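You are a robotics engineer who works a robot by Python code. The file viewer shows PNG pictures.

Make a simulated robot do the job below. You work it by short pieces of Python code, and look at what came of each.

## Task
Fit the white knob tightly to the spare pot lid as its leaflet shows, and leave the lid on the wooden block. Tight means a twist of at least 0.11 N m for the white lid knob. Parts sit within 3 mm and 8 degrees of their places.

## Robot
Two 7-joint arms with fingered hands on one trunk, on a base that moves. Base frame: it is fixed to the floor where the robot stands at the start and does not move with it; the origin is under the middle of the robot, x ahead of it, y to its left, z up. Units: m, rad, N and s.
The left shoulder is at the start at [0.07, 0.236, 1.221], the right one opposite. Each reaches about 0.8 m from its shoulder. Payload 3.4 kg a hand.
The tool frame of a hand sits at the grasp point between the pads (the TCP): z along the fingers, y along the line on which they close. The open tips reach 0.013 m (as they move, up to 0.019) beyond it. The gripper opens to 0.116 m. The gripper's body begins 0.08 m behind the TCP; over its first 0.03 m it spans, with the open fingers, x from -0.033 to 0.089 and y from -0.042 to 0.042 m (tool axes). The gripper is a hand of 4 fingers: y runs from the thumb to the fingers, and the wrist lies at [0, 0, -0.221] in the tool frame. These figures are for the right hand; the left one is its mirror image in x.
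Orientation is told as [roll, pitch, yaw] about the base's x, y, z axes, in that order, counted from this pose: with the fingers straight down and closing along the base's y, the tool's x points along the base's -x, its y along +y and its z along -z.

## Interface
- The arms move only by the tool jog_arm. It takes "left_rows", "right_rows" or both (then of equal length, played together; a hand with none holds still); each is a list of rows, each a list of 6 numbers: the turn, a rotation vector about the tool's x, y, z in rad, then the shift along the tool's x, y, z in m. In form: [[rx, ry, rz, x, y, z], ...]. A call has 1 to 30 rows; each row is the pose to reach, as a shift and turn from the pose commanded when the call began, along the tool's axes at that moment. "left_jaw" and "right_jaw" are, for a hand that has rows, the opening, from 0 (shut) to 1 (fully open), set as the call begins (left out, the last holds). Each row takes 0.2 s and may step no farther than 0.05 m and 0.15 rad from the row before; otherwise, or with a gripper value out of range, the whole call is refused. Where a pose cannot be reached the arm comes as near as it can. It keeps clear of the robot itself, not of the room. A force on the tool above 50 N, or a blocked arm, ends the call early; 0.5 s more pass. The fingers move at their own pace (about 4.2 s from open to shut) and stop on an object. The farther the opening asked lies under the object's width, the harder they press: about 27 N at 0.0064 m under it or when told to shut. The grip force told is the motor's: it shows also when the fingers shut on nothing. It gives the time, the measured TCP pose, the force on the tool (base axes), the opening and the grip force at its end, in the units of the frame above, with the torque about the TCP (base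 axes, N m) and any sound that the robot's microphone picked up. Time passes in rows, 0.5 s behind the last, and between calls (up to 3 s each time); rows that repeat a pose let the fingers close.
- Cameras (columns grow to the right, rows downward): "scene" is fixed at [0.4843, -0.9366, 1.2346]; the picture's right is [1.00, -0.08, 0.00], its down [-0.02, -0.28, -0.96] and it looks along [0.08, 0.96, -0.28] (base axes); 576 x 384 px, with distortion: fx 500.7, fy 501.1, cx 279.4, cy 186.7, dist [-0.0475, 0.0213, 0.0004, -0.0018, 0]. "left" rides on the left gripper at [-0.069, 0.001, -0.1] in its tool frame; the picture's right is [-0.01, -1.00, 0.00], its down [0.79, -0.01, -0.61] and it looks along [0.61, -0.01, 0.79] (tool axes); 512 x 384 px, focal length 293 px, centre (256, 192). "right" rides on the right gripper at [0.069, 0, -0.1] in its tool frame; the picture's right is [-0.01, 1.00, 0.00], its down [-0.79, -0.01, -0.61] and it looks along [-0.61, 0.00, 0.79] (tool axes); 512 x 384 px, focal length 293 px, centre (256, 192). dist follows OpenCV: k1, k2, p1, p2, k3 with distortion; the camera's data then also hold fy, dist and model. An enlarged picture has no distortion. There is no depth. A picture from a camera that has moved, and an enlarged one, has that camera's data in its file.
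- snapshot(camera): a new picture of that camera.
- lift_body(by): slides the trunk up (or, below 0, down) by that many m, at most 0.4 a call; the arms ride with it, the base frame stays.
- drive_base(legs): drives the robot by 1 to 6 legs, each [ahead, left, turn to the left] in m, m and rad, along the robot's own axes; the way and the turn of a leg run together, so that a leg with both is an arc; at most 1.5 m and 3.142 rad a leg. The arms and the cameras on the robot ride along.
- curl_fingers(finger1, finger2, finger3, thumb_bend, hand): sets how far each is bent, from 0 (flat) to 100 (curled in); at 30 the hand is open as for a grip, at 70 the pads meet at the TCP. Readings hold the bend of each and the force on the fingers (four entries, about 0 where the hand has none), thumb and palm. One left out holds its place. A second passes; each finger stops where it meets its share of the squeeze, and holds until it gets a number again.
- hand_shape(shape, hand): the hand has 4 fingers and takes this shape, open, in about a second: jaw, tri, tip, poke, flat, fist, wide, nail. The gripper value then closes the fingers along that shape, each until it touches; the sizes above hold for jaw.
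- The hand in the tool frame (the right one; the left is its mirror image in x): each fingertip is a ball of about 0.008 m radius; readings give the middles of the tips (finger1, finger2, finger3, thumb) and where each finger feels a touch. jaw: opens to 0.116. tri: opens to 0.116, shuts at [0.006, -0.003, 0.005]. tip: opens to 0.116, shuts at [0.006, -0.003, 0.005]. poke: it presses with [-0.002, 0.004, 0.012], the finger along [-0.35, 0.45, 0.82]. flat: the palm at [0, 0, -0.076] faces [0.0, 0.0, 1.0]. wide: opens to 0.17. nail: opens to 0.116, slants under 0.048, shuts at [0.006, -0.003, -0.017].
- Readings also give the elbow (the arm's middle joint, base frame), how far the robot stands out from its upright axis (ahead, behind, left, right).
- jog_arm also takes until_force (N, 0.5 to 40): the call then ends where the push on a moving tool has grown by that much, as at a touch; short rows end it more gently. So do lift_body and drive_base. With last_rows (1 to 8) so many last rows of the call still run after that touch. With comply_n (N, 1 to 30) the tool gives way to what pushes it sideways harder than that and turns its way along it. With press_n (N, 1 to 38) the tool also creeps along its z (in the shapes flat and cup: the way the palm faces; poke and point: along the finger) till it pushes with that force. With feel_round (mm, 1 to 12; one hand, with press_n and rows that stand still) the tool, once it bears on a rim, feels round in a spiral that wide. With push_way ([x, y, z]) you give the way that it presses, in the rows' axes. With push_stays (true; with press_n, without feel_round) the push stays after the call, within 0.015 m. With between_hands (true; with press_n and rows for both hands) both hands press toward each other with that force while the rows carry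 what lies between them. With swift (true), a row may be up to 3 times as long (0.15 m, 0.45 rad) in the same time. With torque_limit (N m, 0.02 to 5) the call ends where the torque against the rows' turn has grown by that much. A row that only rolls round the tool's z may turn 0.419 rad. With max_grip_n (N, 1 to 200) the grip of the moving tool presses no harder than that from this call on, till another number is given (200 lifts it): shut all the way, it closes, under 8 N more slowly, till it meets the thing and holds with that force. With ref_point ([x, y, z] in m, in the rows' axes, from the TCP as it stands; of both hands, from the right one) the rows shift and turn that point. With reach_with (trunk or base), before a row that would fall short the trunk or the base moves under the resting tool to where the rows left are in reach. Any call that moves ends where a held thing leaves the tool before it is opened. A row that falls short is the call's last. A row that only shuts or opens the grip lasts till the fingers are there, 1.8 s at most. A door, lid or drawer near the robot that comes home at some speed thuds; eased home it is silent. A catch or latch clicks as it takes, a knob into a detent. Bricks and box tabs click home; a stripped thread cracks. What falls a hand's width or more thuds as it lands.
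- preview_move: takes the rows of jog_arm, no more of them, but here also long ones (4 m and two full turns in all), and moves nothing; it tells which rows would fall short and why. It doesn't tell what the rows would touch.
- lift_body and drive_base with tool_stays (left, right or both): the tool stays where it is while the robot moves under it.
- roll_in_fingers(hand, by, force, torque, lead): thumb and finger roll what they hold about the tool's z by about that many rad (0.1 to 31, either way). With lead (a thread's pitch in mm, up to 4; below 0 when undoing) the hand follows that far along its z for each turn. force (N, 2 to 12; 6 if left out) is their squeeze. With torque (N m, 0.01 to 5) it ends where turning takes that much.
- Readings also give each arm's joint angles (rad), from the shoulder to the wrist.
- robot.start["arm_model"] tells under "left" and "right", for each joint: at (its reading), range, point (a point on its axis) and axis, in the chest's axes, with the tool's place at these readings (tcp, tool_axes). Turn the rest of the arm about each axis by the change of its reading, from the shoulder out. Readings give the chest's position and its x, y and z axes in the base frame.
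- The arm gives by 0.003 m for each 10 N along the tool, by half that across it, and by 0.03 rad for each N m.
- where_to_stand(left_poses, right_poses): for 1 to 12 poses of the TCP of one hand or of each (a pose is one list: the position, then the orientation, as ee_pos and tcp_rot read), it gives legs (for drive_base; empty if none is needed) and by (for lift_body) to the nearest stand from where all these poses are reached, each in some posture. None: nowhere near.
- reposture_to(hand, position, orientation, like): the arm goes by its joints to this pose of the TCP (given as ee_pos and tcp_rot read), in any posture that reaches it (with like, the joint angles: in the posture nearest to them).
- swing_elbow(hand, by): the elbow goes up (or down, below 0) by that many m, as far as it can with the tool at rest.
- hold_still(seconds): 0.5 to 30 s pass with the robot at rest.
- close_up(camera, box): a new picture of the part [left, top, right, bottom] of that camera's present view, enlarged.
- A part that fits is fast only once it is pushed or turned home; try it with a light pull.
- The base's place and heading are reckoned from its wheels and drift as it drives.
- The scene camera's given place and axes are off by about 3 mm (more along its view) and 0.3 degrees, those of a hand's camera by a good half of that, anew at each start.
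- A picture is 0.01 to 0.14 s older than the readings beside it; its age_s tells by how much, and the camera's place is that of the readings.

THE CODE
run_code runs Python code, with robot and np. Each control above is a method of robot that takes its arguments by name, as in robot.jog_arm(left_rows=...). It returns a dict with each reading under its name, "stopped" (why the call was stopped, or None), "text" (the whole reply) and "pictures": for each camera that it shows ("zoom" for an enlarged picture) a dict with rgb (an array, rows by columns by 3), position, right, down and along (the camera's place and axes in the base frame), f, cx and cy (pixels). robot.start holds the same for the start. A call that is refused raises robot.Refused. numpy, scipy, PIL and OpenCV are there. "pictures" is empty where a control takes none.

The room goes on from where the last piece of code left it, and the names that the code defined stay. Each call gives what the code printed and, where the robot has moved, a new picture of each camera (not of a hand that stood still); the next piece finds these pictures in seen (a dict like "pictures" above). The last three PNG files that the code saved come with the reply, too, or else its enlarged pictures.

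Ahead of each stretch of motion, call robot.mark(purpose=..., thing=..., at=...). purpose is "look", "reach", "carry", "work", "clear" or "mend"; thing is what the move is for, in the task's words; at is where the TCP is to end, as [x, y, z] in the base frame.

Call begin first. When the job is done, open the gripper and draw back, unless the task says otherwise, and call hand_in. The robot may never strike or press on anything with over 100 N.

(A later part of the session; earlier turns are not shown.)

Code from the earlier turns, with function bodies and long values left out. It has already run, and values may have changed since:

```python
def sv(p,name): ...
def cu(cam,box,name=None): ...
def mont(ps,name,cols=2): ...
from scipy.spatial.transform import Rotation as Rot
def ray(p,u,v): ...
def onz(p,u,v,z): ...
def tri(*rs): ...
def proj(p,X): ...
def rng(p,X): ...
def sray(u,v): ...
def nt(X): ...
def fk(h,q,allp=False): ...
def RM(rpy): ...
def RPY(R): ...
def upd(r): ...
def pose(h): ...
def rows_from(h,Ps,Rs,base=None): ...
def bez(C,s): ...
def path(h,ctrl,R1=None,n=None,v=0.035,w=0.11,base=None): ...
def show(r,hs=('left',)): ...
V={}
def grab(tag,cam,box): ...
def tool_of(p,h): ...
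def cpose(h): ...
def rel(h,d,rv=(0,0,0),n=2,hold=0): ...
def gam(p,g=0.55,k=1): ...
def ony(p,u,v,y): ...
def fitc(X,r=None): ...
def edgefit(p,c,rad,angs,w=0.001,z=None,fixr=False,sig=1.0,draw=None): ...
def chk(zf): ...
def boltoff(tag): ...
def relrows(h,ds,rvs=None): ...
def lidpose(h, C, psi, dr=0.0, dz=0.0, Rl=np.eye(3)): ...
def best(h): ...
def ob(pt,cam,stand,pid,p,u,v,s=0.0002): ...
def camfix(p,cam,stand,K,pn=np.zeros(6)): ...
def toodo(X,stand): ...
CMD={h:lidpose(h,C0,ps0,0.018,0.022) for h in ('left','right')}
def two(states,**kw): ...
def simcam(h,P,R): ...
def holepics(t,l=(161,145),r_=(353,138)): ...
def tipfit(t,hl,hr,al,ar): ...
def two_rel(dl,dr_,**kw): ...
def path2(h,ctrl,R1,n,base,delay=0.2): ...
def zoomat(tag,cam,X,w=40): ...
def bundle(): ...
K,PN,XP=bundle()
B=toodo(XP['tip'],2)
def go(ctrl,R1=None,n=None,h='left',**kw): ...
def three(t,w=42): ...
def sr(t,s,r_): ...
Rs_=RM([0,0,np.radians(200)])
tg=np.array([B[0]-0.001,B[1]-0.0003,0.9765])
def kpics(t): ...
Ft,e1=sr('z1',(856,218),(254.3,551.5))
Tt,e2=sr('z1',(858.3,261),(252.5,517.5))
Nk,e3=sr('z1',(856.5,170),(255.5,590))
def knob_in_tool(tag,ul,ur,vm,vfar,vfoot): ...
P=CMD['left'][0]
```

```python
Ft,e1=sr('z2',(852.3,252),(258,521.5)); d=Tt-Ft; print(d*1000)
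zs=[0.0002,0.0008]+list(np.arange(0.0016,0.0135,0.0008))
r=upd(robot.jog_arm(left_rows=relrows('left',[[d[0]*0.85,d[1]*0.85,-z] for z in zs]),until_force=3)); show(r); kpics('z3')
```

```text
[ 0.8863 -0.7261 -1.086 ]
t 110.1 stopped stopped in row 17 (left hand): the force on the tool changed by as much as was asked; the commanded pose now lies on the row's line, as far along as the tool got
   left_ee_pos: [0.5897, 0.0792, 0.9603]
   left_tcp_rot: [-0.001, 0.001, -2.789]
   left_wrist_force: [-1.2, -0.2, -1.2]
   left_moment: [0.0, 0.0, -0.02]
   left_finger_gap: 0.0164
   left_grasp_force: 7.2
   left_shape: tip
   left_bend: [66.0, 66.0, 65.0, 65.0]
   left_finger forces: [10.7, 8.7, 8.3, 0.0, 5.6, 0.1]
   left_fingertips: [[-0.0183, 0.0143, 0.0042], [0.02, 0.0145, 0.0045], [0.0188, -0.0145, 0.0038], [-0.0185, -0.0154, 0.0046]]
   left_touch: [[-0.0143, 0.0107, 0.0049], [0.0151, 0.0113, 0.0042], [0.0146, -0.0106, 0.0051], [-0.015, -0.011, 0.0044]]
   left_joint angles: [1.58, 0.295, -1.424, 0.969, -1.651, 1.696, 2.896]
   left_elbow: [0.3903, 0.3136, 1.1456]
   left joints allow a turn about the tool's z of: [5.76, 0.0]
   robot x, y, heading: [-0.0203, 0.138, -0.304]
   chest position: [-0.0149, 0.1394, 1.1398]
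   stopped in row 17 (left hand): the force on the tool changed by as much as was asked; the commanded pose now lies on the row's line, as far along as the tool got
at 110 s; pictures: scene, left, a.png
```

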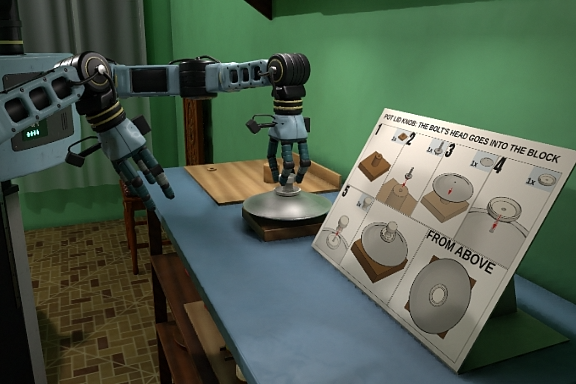

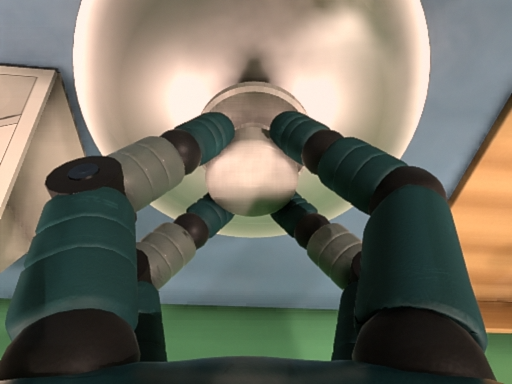

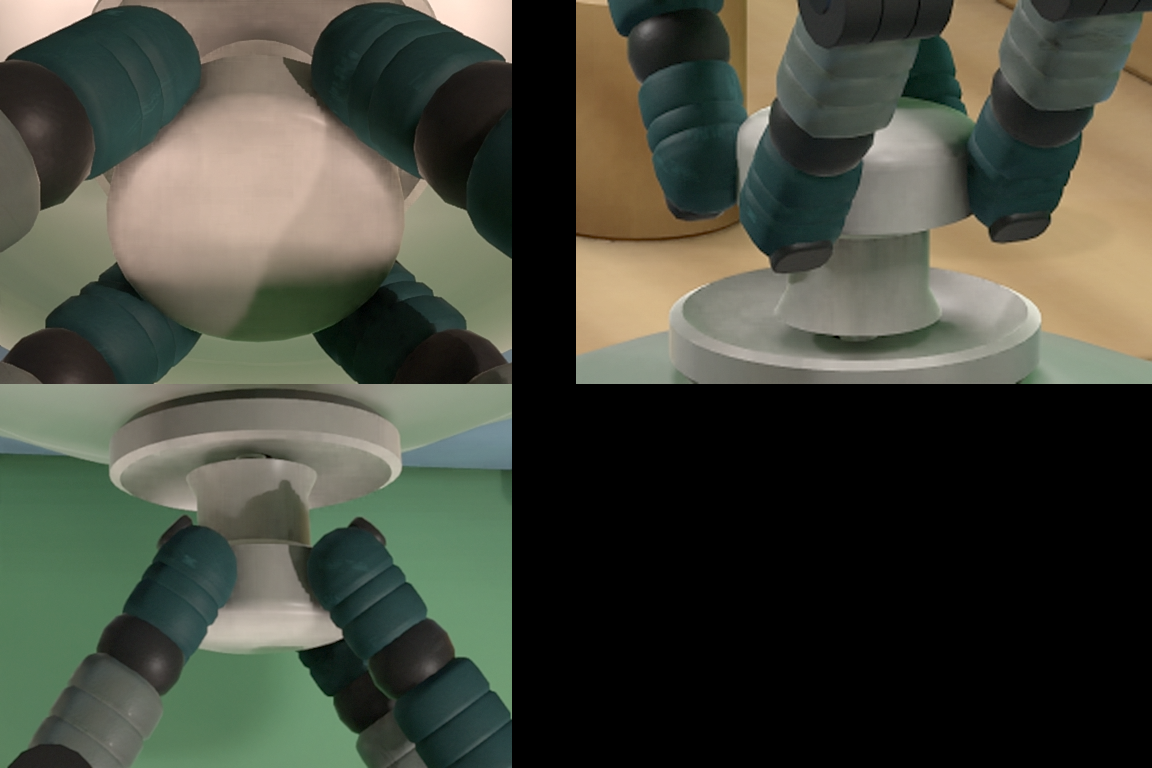

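```python
robot.mark(purpose='work',thing='white knob',at=[0.5895,0.0792,0.9568])
def rollrows(total,step=0.38,dz=0.0):
    n=int(np.ceil(abs(total)/step))+1; w=np.r_[0.5,np.ones(n-2),0.5]; a=np.cumsum(w)/w.sum()
    return [[0,0,float(total*x),0,0,float(dz*x)] for x in a]
blk0=grab('blk0','scene',[235,180,343,252])
r=upd(robot.jog_arm(left_rows=rollrows(5.7,0.3),press_n=3,torque_limit=0.12)); show(r); kpics('z4')
```

```text
t 114.8 stopped None
   left_ee_pos: [0.5898, 0.078, 0.9594]
   left_tcp_rot: [0.0, -0.001, -2.214]
   left_wrist_force: [-0.5, -0.3, 3.9]
   left_moment: [-0.02, -0.01, 0.04]
   left_finger_gap: 0.0176
   left_grasp_force: 8.0
   left_shape: tip
   left_bend: [66.0, 66.0, 65.0, 64.0]
   left_finger forces: [11.1, 10.1, 9.5, 0.0, 7.1, 0.0]
   left_fingertips: [[-0.0183, 0.0143, 0.0042], [0.02, 0.0145, 0.0045], [0.0188, -0.0145, 0.0038], [-0.0196, -0.0134, 0.0042]]
   left_touch: [[-0.0138, 0.0112, 0.0036], [0.015, 0.0112, 0.0044], [0.0153, -0.0111, 0.0049], [-0.0154, -0.0106, 0.0042]]
   left_joint angles: [1.606, 0.297, -1.484, 0.965, -1.6, 1.669, -2.813]
   left_elbow: [0.3948, 0.315, 1.1529]
   left joints allow a turn about the tool's z of: [0.175, -5.76]
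   robot x, y, heading: [-0.0204, 0.138, -0.304]
   chest position: [-0.0161, 0.1371, 1.1399]
at 115 s; pictures: scene, left, a.png
```

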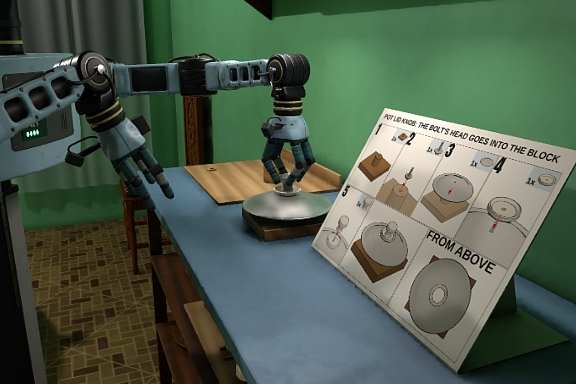

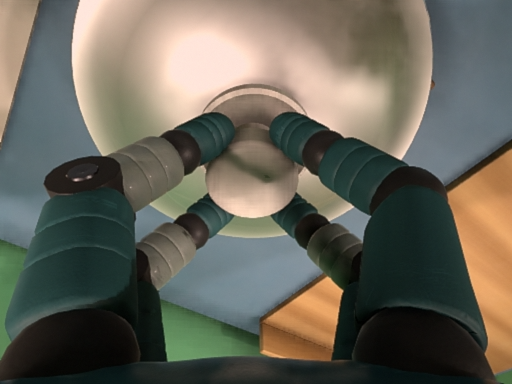

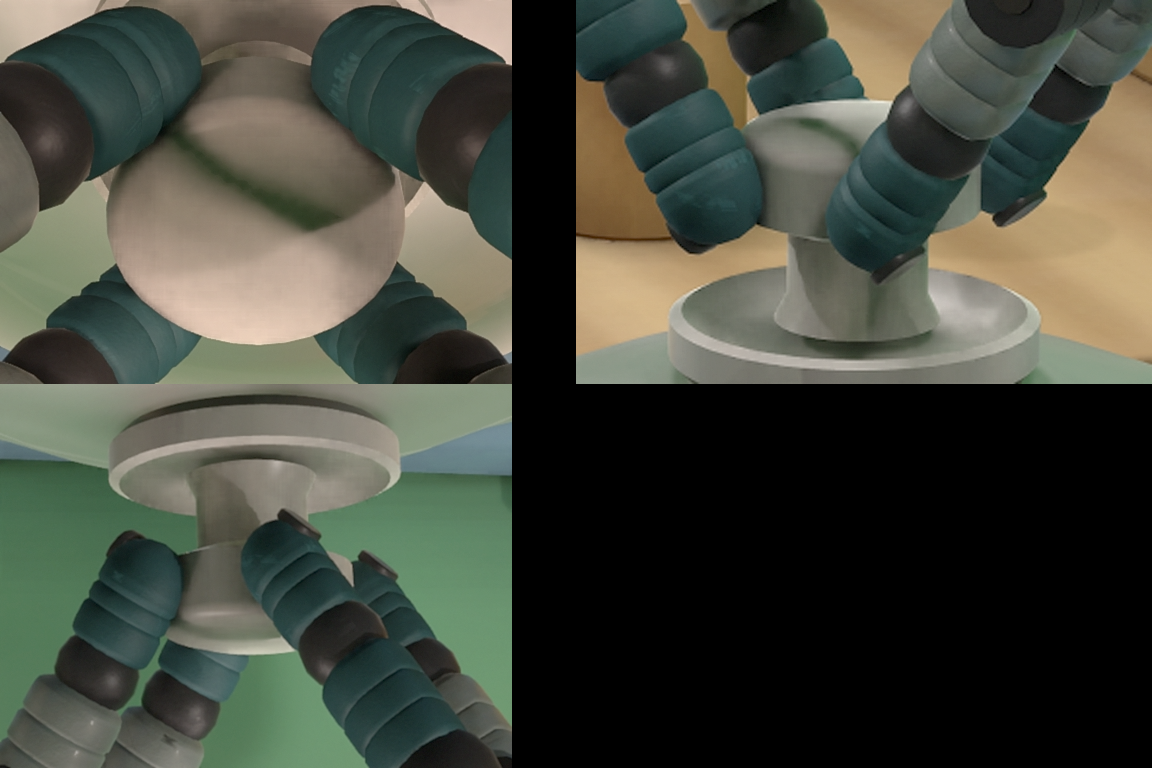

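```python
def windback(total=5.7):
    r=upd(robot.jog_arm(left_rows=[[0]*6],left_jaw=0.29)); print('open',r['left_finger_gap'],r['left_finger forces'],r['left_ee_pos'])
    assert max(r['left_finger forces'])<0.5
    r=upd(robot.jog_arm(left_rows=rollrows(-total,0.41))); print(r['stopped'],r['time'],best('left')[0],r['left_tcp_rot'],r['left_finger forces']); return r
r=windback(); kpics('z5')
```

```text
open 0.0352 [0.0, 0.0, 0.0, 0.1, 0.0, 0.0] [0.589, 0.0803, 0.9573]
None 119.7 [0.5902 0.0787 0.9573] [0.001, 0.003, -2.79] [0.1, 0.0, 0.0, 0.0, 0.1, 0.0]
at 120 s; pictures: scene, left, a.png
```

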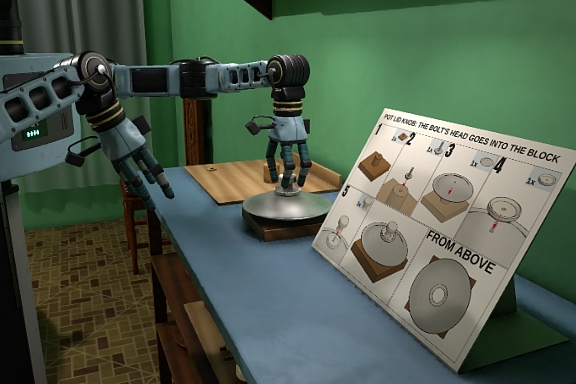

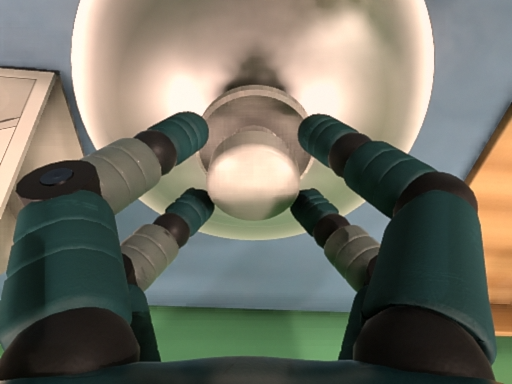

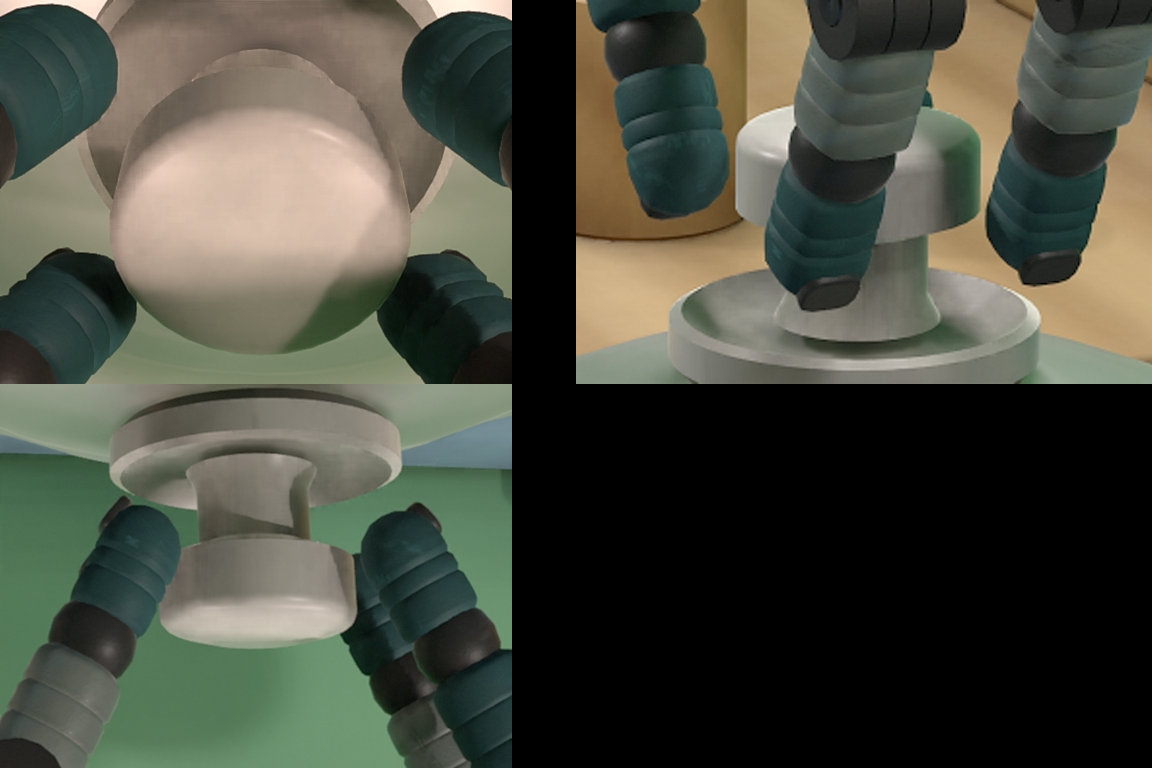

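```python
def stroke(up=0.0015,total=5.7,step=0.35,tl=0.1):
    r=upd(robot.jog_arm(left_rows=[[0,0,0,0,0,-up]]*4,left_jaw=0.0,max_grip_n=8)); print('grip',r['time'],r['left_finger_gap'],r['left_finger forces'],r.get('left_mean force'),r['left_moment'])
    r=upd(robot.jog_arm(left_rows=rollrows(total,step),press_n=2,torque_limit=tl)); show(r); return r
r=stroke(); kpics('z6')
```

```text
grip 121.1 0.0161 [5.3, 4.9, 6.3, 0.0, 3.9, 0.1] [0.3, 0.28, 0.08] [-0.02, -0.06, -0.03]
t 125.4 stopped None
   left_ee_pos: [0.5892, 0.078, 0.957]
   left_tcp_rot: [0.004, 0.003, -2.209]
   left_wrist_force: [1.2, -1.2, 1.6]
   left_moment: [0.02, -0.05, 0.04]
   left_finger_gap: 0.0166
   left_grasp_force: 7.7
   left_shape: tip
   left_bend: [66.0, 64.0, 64.0, 64.0]
   left_finger forces: [7.3, 8.2, 8.6, 0.1, 4.6, 0.0]
   left_fingertips: [[-0.0189, 0.0141, 0.003], [0.0189, 0.0161, 0.0039], [0.0181, -0.0161, 0.0052], [-0.0189, -0.0133, 0.0031]]
   left_touch: [[-0.0141, 0.0098, 0.0052], [0.0153, 0.0121, 0.005], [0.0152, -0.0135, 0.0047], [-0.0145, -0.0108, 0.0043]]
   left_joint angles: [1.604, 0.307, -1.484, 0.988, -1.604, 1.663, -2.794]
   left_elbow: [0.3922, 0.3134, 1.1505]
   left joints allow a turn about the tool's z of: [0.175, -5.76]
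   robot x, y, heading: [-0.0204, 0.138, -0.304]
   chest position: [-0.0145, 0.1368, 1.1408]
at 125 s; pictures: scene, left, a.png
```

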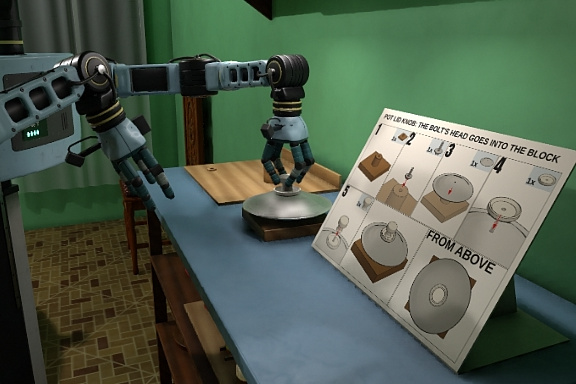

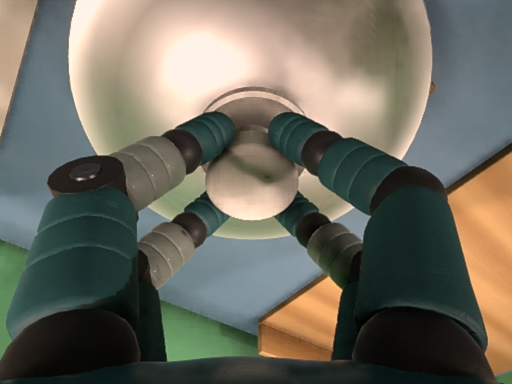

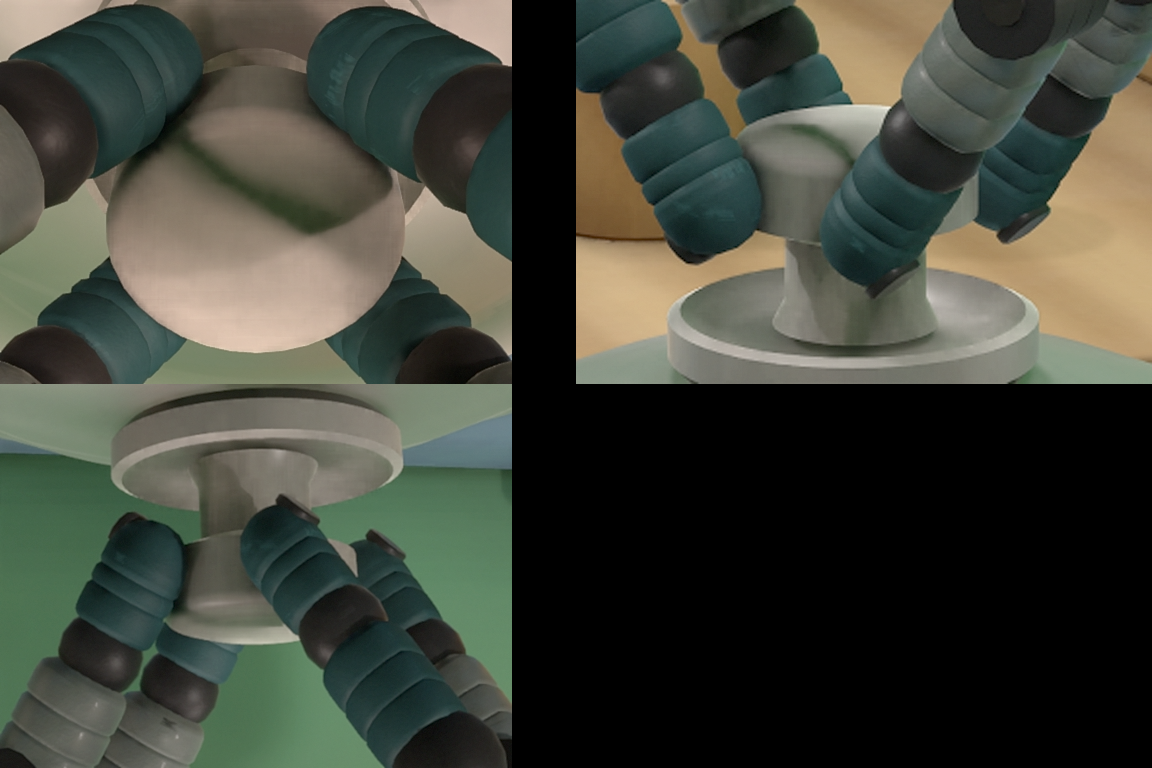

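```python
r=windback(); z=best('left')[0][2]; r=stroke(up=float(np.clip(0.9582-z,0,0.002)),step=0.3); kpics('z7')
```

```text
open 0.0349 [0.0, 0.0, 0.1, 0.0, 0.0, 0.0] [0.5887, 0.0783, 0.9565]
None 130.2 [0.5897 0.0786 0.9565] [-0.002, 0.003, -2.791] [0.0, 0.1, 0.1, 0.0, 0.1, 0.1]
grip 131.6 0.0168 [3.0, 2.9, 3.4, 0.1, 2.4, 0.0] [-0.15, 0.19, 0.55] [0.01, 0.0, -0.01]
t 136.3 stopped None
   left_ee_pos: [0.5882, 0.0782, 0.9576]
   left_tcp_rot: [-0.001, 0.003, -2.21]
   left_wrist_force: [1.9, -1.0, 2.2]
   left_moment: [0.0, -0.08, 0.0]
   left_finger_gap: 0.0173
   left_grasp_force: 7.6
   left_shape: tip
   left_bend: [67.0, 65.0, 64.0, 64.0]
   left_finger forces: [5.9, 8.3, 7.1, 0.1, 6.0, 0.0]
   left_fingertips: [[-0.0189, 0.0133, 0.0041], [0.0189, 0.0153, 0.0043], [0.0188, -0.017, 0.0038], [-0.0187, -0.014, 0.0021]]
   left_touch: [[-0.0142, 0.0097, 0.0039], [0.0145, 0.0109, 0.0057], [0.0137, -0.0143, 0.0049], [-0.0141, -0.0105, 0.0035]]
   left_joint angles: [1.606, 0.3, -1.485, 0.977, -1.604, 1.667, -2.8]
   left_elbow: [0.394, 0.3141, 1.1489]
   left joints allow a turn about the tool's z of: [0.175, -5.76]
   robot x, y, heading: [-0.0204, 0.138, -0.304]
   chest position: [-0.0145, 0.1367, 1.1408]
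at 136 s; pictures: scene, a.png
```

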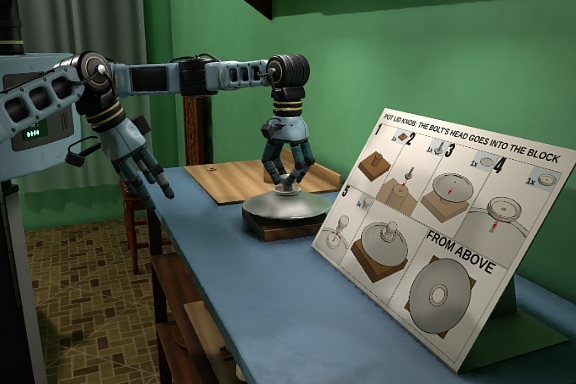

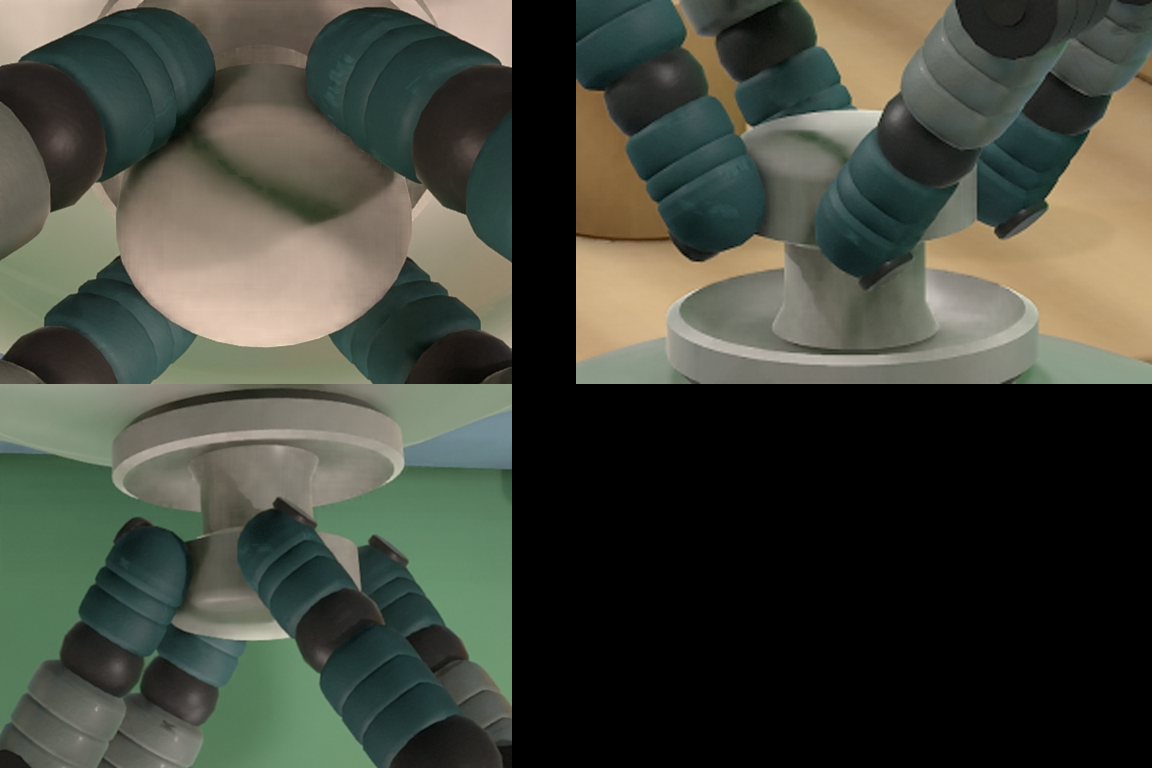

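```python
r=windback(); kpics('z8'); z=best('left')[0][2]
up=float(np.clip(0.9575-z,0,0.002))
r=upd(robot.jog_arm(left_rows=relrows('left',[[0.0004,-0.0002,up]]*5),left_jaw=0.0,max_grip_n=8)); print('grip',r['time'],r['left_finger_gap'],r['left_finger forces'],r.get('left_mean force'),r['left_moment'])
r=upd(robot.jog_arm(left_rows=rollrows(5.7,0.2),press_n=3,torque_limit=0.08)); show(r); kpics('z9'); mont([gam(V['z8s'],.7),gam(V['z8r'],.7)],'b.png')
```

```text
open 0.0354 [0.0, 0.0, 0.0, 0.1, 0.0, 0.1] [0.5878, 0.0779, 0.9566]
None 140.8 [0.5889 0.0782 0.9577] [-0.006, -0.002, -2.791] [0.1, 0.0, 0.0, 0.0, 0.0, 0.1]
grip 143.5 0.0179 [4.9, 6.2, 7.6, 0.0, 3.9, 0.0] [0.28, 0.43, 0.37] [0.03, -0.02, 0.02]
t 150.1 stopped None
   left_ee_pos: [0.59, 0.0782, 0.9559]
   left_tcp_rot: [0.0, 0.006, -2.211]
   left_wrist_force: [0.9, 0.4, 1.0]
   left_moment: [0.02, 0.02, 0.04]
   left_finger_gap: 0.0165
   left_grasp_force: 8.0
   left_shape: tip
   left_bend: [67.0, 65.0, 64.0, 64.0]
   left_finger forces: [6.6, 7.5, 8.6, 0.0, 4.8, 0.0]
   left_fingertips: [[-0.0191, 0.0133, 0.0038], [0.0189, 0.0167, 0.0048], [0.0191, -0.0164, 0.0047], [-0.019, -0.0136, 0.0036]]
   left_touch: [[-0.0145, 0.0088, 0.005], [0.0152, 0.0113, 0.0047], [0.014, -0.0131, 0.0051], [-0.0136, -0.0098, 0.0034]]
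   left_joint angles: [1.604, 0.295, -1.487, 0.969, -1.602, 1.665, -2.806]
   left_elbow: [0.3933, 0.3116, 1.1501]
   left joints allow a turn about the tool's z of: [0.175, -5.76]
   robot x, y, heading: [-0.0204, 0.138, -0.304]
   chest position: [-0.0149, 0.1369, 1.1407]
at 150 s; pictures: scene, a.png, b.png
```

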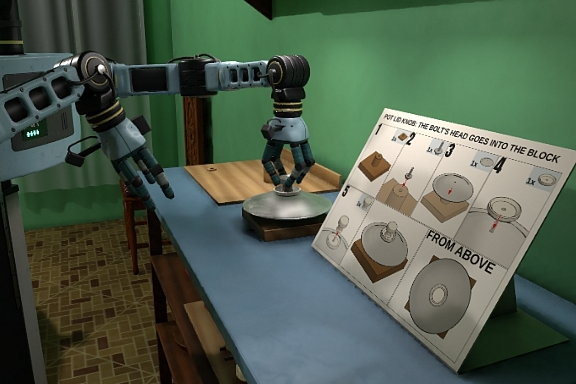

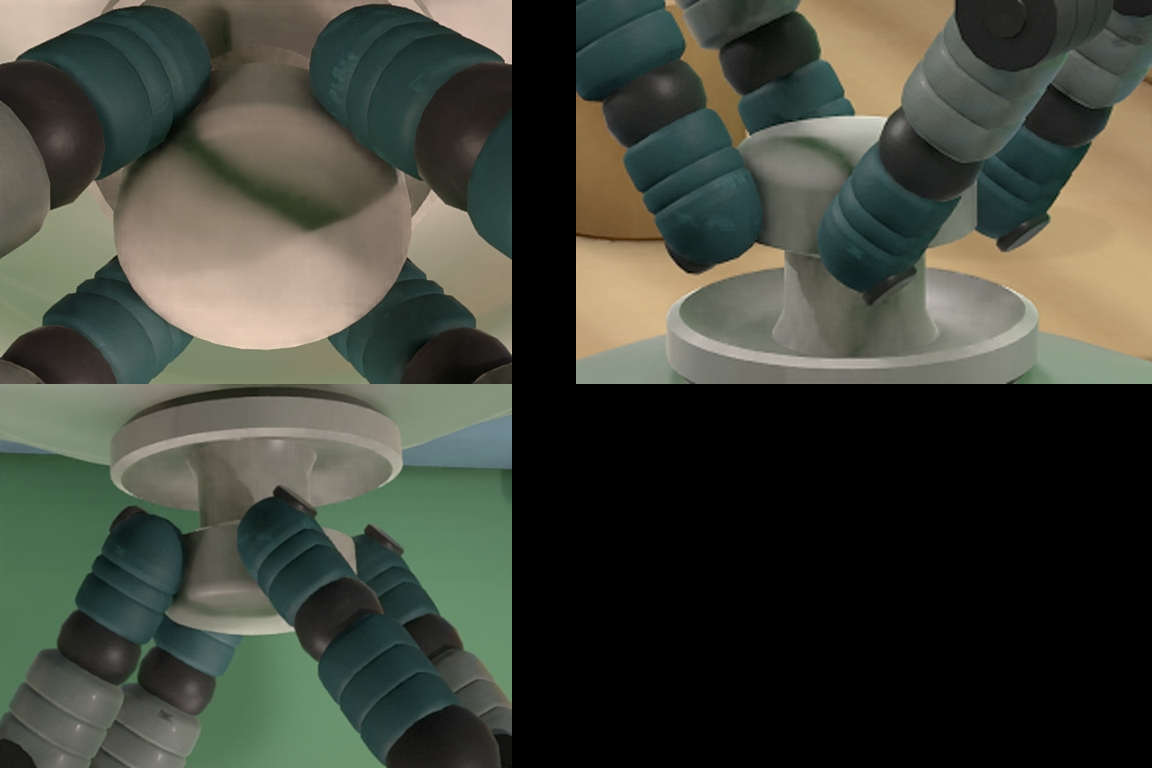

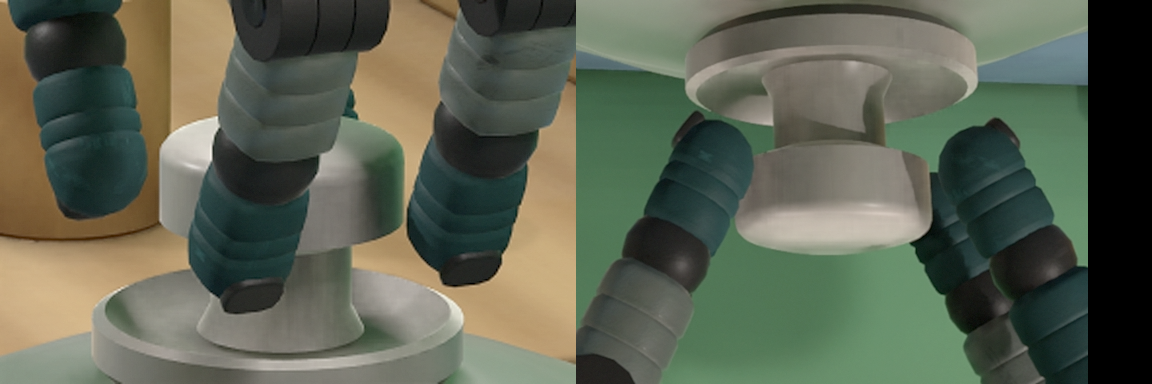

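```python
r=windback(4.2); z=best('left')[0][2]
up=float(np.clip(0.9568-z,0,0.002))
r=upd(robot.jog_arm(left_rows=relrows('left',[[0.0002,0,up]]*5),left_jaw=0.0,max_grip_n=10)); print('grip',r['time'],r['left_finger_gap'],r['left_finger forces'],r.get('left_mean force'),r['left_moment'])
yaw0=r['left_joint angles'][6]; blk1=grab('blk1','scene',[235,180,343,252])
r=upd(robot.jog_arm(left_rows=rollrows(3.3,0.115),press_n=5,torque_limit=0.12)); show(r); print('turned',yaw0-r['left_joint angles'][6]); kpics('za')
blk2=grab('blk2','scene',[235,180,343,252]); mont([gam(blk0),gam(blk2)],'b.png')
```

```text
open 0.034 [0.1, 0.1, 0.1, 0.1, 0.0, 0.0] [0.5892, 0.0772, 0.9559]
None 154.2 [0.5899 0.0775 0.9546] [-0.003, -0.001, 1.994] [0.1, 0.1, 0.0, 0.0, 0.1, 0.0]
grip 155.8 0.0178 [6.5, 5.4, 6.1, 0.0, 4.9, 0.0] [0.43, 0.28, 0.08] [0.01, 0.0, 0.0]
t 162.5 stopped None
   left_ee_pos: [0.588, 0.0786, 0.9551]
   left_tcp_rot: [0.004, 0.002, -1.305]
   left_wrist_force: [-0.8, 4.2, 5.8]
   left_moment: [0.13, 0.02, 0.12]
   left_finger_gap: 0.0178
   left_grasp_force: 9.4
   left_shape: tip
   left_bend: [65.0, 66.0, 66.0, 64.0]
   left_finger forces: [9.2, 10.4, 10.8, 0.1, 7.8, 0.0]
   left_fingertips: [[-0.0188, 0.0166, 0.0036], [0.0186, 0.0145, 0.0042], [0.0188, -0.0125, 0.0042], [-0.0185, -0.0144, 0.0045]]
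   left_touch: [[-0.0137, 0.0131, 0.0042], [0.014, 0.0111, 0.0036], [0.0139, -0.0102, 0.0049], [-0.0142, -0.0114, 0.0037]]
   left_joint angles: [1.599, 0.295, -1.482, 0.967, -1.609, 1.665, -1.899]
   left_elbow: [0.3915, 0.3138, 1.1497]
   left joints allow a turn about the tool's z of: [1.047, -4.887]
   robot x, y, heading: [-0.0203, 0.138, -0.304]
   chest position: [-0.0159, 0.1389, 1.1406]
turned 3.295
at 162 s; pictures: scene, left, a.png, b.png
```

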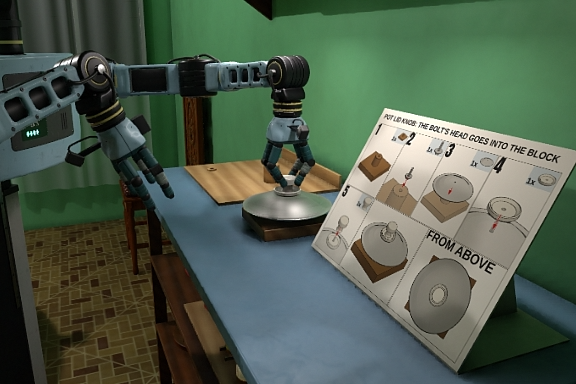

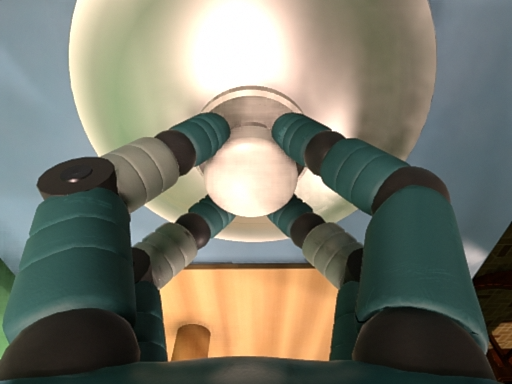

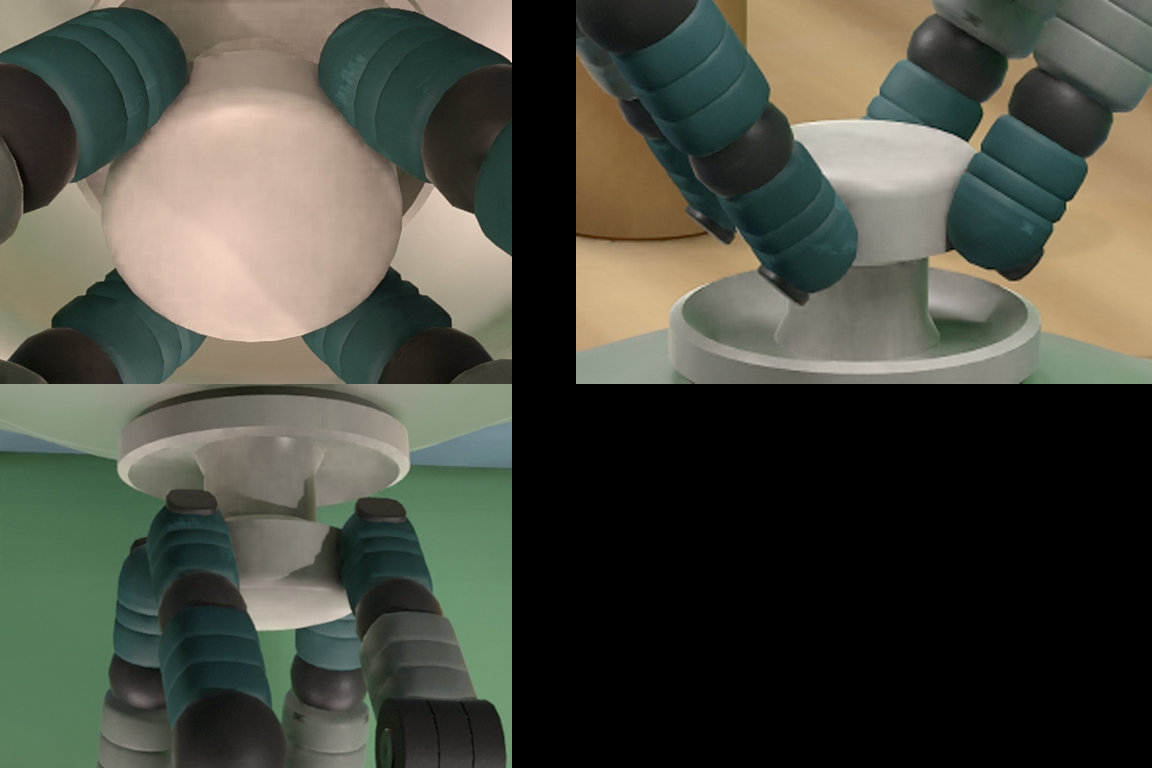

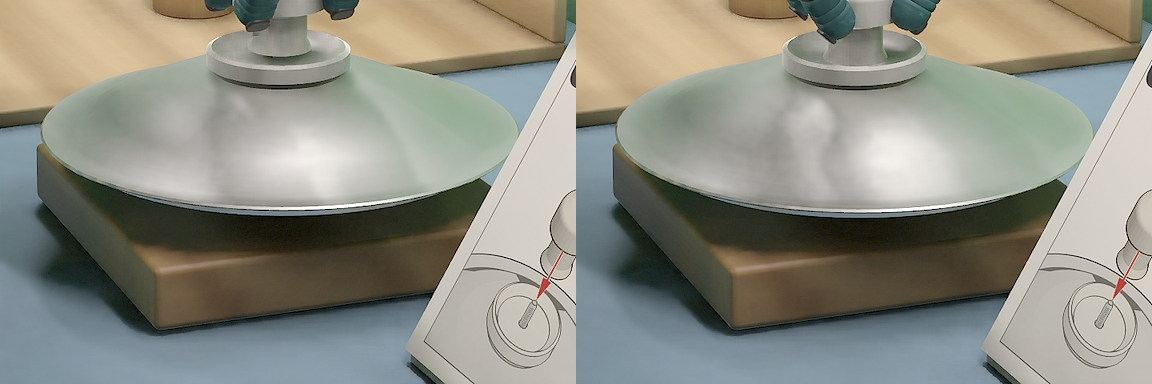

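```python
yaw0=r['left_joint angles'][6]
n=8; rows=relrows('left',[[0,0.0006*min(1,(i+1)/4),0] for i in range(n)],[[0,0,-0.03*(i+1)] for i in range(n)])
r=upd(robot.jog_arm(left_rows=rows,press_n=5,torque_limit=0.07)); show(r); print('turned',yaw0-r['left_joint angles'][6]); kpics('zb')
blk3=grab('blk3','scene',[235,180,343,252]); mont([gam(blk0),gam(blk3)],'b.png')
```

```text
t 164.7 stopped None
   left_ee_pos: [0.5881, 0.0789, 0.9551]
   left_tcp_rot: [0.005, 0.006, -1.544]
   left_wrist_force: [0.4, 2.2, 4.7]
   left_moment: [0.01, -0.04, 0.05]
   left_finger_gap: 0.0178
   left_grasp_force: 10.1
   left_shape: tip
   left_bend: [65.0, 66.0, 66.0, 64.0]
   left_finger forces: [9.3, 9.3, 10.3, 0.1, 8.4, 0.1]
   left_fingertips: [[-0.0188, 0.0166, 0.0036], [0.0186, 0.0145, 0.0042], [0.0188, -0.0125, 0.0042], [-0.0185, -0.0144, 0.0045]]
   left_touch: [[-0.0139, 0.0123, 0.0046], [0.0135, 0.011, 0.0039], [0.0146, -0.0102, 0.0054], [-0.0143, -0.0108, 0.0045]]
   left_joint angles: [1.6, 0.298, -1.485, 0.974, -1.609, 1.663, -2.136]
   left_elbow: [0.3929, 0.3125, 1.149]
   left joints allow a turn about the tool's z of: [0.698, -5.061]
   robot x, y, heading: [-0.0203, 0.138, -0.304]
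   chest position: [-0.0156, 0.1385, 1.1406]
turned 0.2370000000000001
at 165 s; pictures: scene, left, a.png, b.png
```

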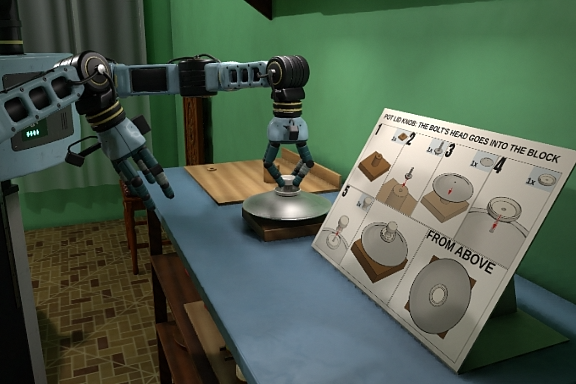

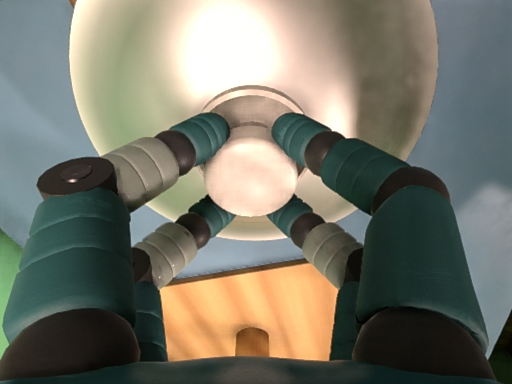

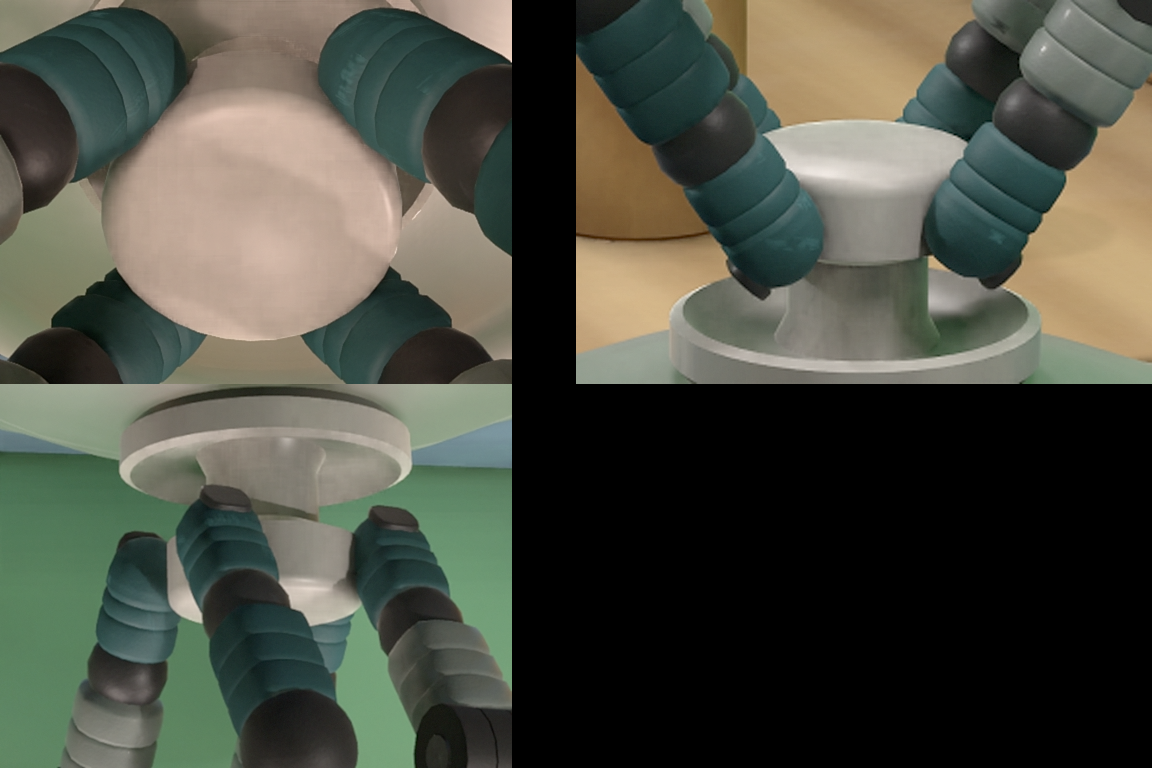

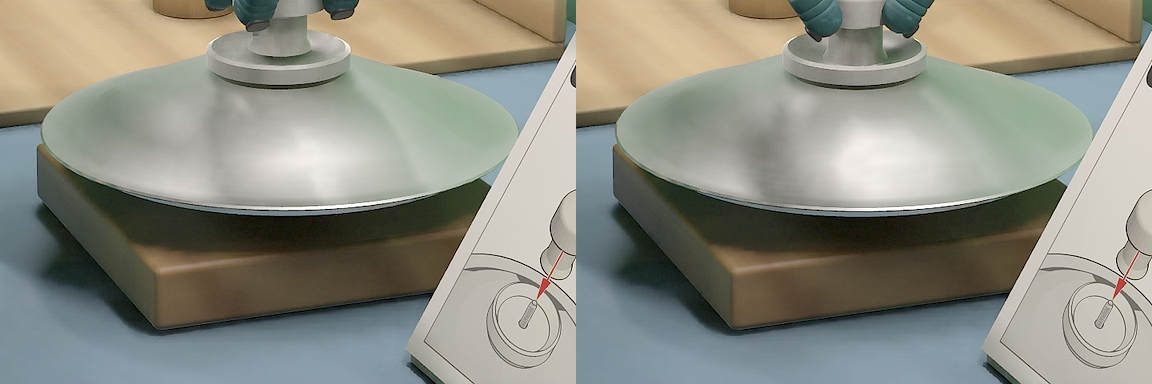

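```python
yaw0=r['left_joint angles'][6]
n=14; rows=relrows('left',[[0,0.0003*min(1,(i+1)/4),0] for i in range(n)],[[0,0,-0.05*(i+1)] for i in range(n)])
r=upd(robot.jog_arm(left_rows=rows,press_n=5,torque_limit=0.10)); show(r); print('turned',yaw0-r['left_joint angles'][6])
for i in range(2):
    r=upd(robot.hold_still(seconds=0.5)); print(r['left_moment'],r['left_wrist_force'],r.get('left_mean force'))
print([k for k in r if 'mean' in k])
kpics('zc'); blk3=grab('blk3','scene',[235,180,343,252]); mont([gam(blk0),gam(blk3)],'b.png')
```

```text
t 168.2 stopped None
   left_ee_pos: [0.5885, 0.079, 0.955]
   left_tcp_rot: [0.005, 0.005, -2.25]
   left_wrist_force: [2.0, 0.7, 6.2]
   left_moment: [0.03, -0.01, 0.06]
   left_finger_gap: 0.0178
   left_grasp_force: 10.5
   left_shape: tip
   left_bend: [65.0, 66.0, 66.0, 64.0]
   left_finger forces: [10.3, 9.8, 10.9, 0.0, 8.8, 0.0]
   left_fingertips: [[-0.0188, 0.0166, 0.0036], [0.0186, 0.0145, 0.0042], [0.0188, -0.0125, 0.0042], [-0.0185, -0.0144, 0.0045]]
   left_touch: [[-0.0147, 0.0126, 0.0042], [0.014, 0.0113, 0.0036], [0.0137, -0.0101, 0.0055], [-0.0137, -0.0124, 0.0051]]
   left_joint angles: [1.6, 0.307, -1.487, 0.983, -1.604, 1.656, -2.841]
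   left_elbow: [0.3927, 0.318, 1.1518]
   left joints allow a turn about the tool's z of: [0.0, -5.76]
   robot x, y, heading: [-0.0203, 0.138, -0.304]
   chest position: [-0.015, 0.1385, 1.1404]
turned 0.7050000000000001
[0.02, -0.08, 0.02] [1.8, 1.8, 5.4] [1.66, 1.54, 5.53]
[0.02, -0.05, 0.05] [2.3, 0.8, 5.1] [1.7, 1.56, 5.88]
['left_mean force', 'right_mean force']
at 169 s; pictures: scene, left, a.png, b.png
```

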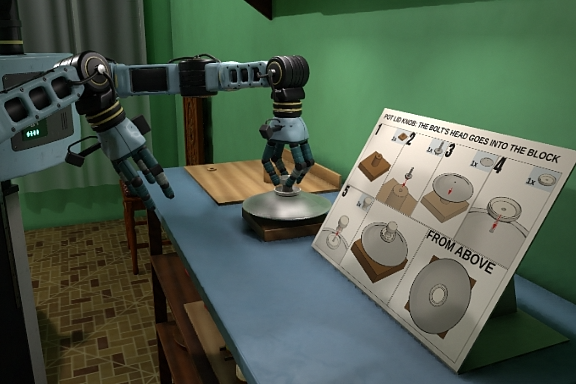

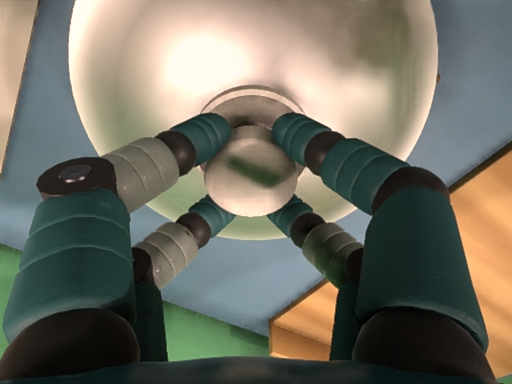

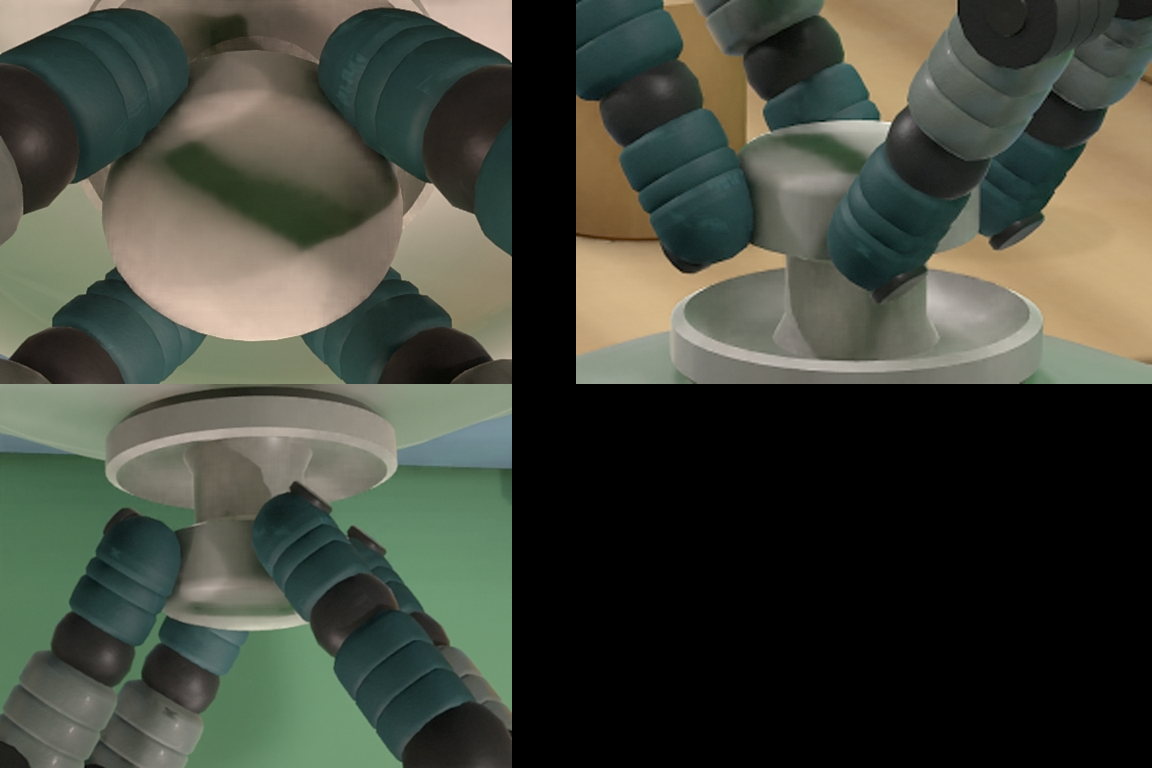

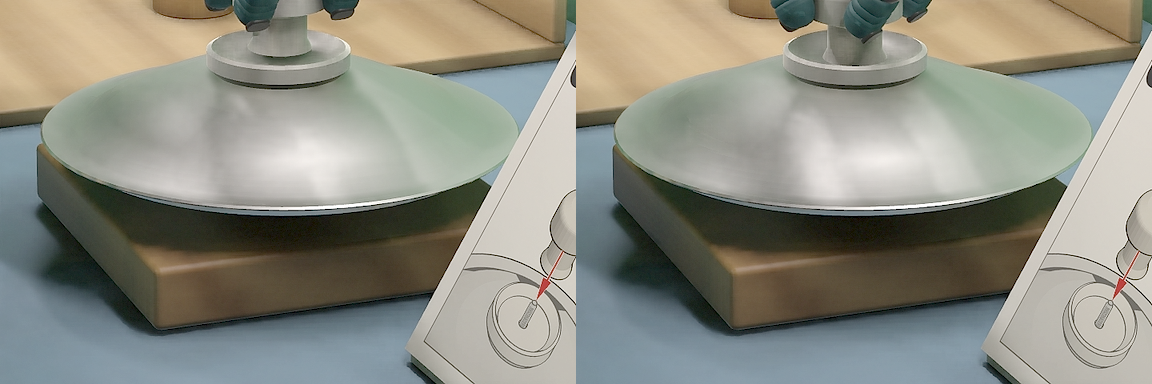

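```python
r=windback(5.0)
a=grab('fs1','scene',[272,176,306,199]); b=grab('fr1','right',[244,234,316,288]); c=grab('fl1','left',[172,70,332,230]); mont([gam(a,.8),gam(b,.8),c],'a.png')
s=camfix(a,'scene',0,K); print(proj(s,[0.5896,0.0845,0.9295]),proj(s,[0.5896,0.0845,0.96]))
```

```text
open 0.036 [0.1, 0.0, 0.0, 0.0, 0.0, 0.0] [0.5892, 0.0794, 0.9553]
None 174.4 [0.5905 0.079  0.9532] [0.0, 0.001, 2.751] [0.0, 0.1, 0.0, 0.0, 0.0, 0.0]
[265.6907 236.684 ] [266.8221  28.7825]
at 174 s; pictures: scene, left, a.png
```

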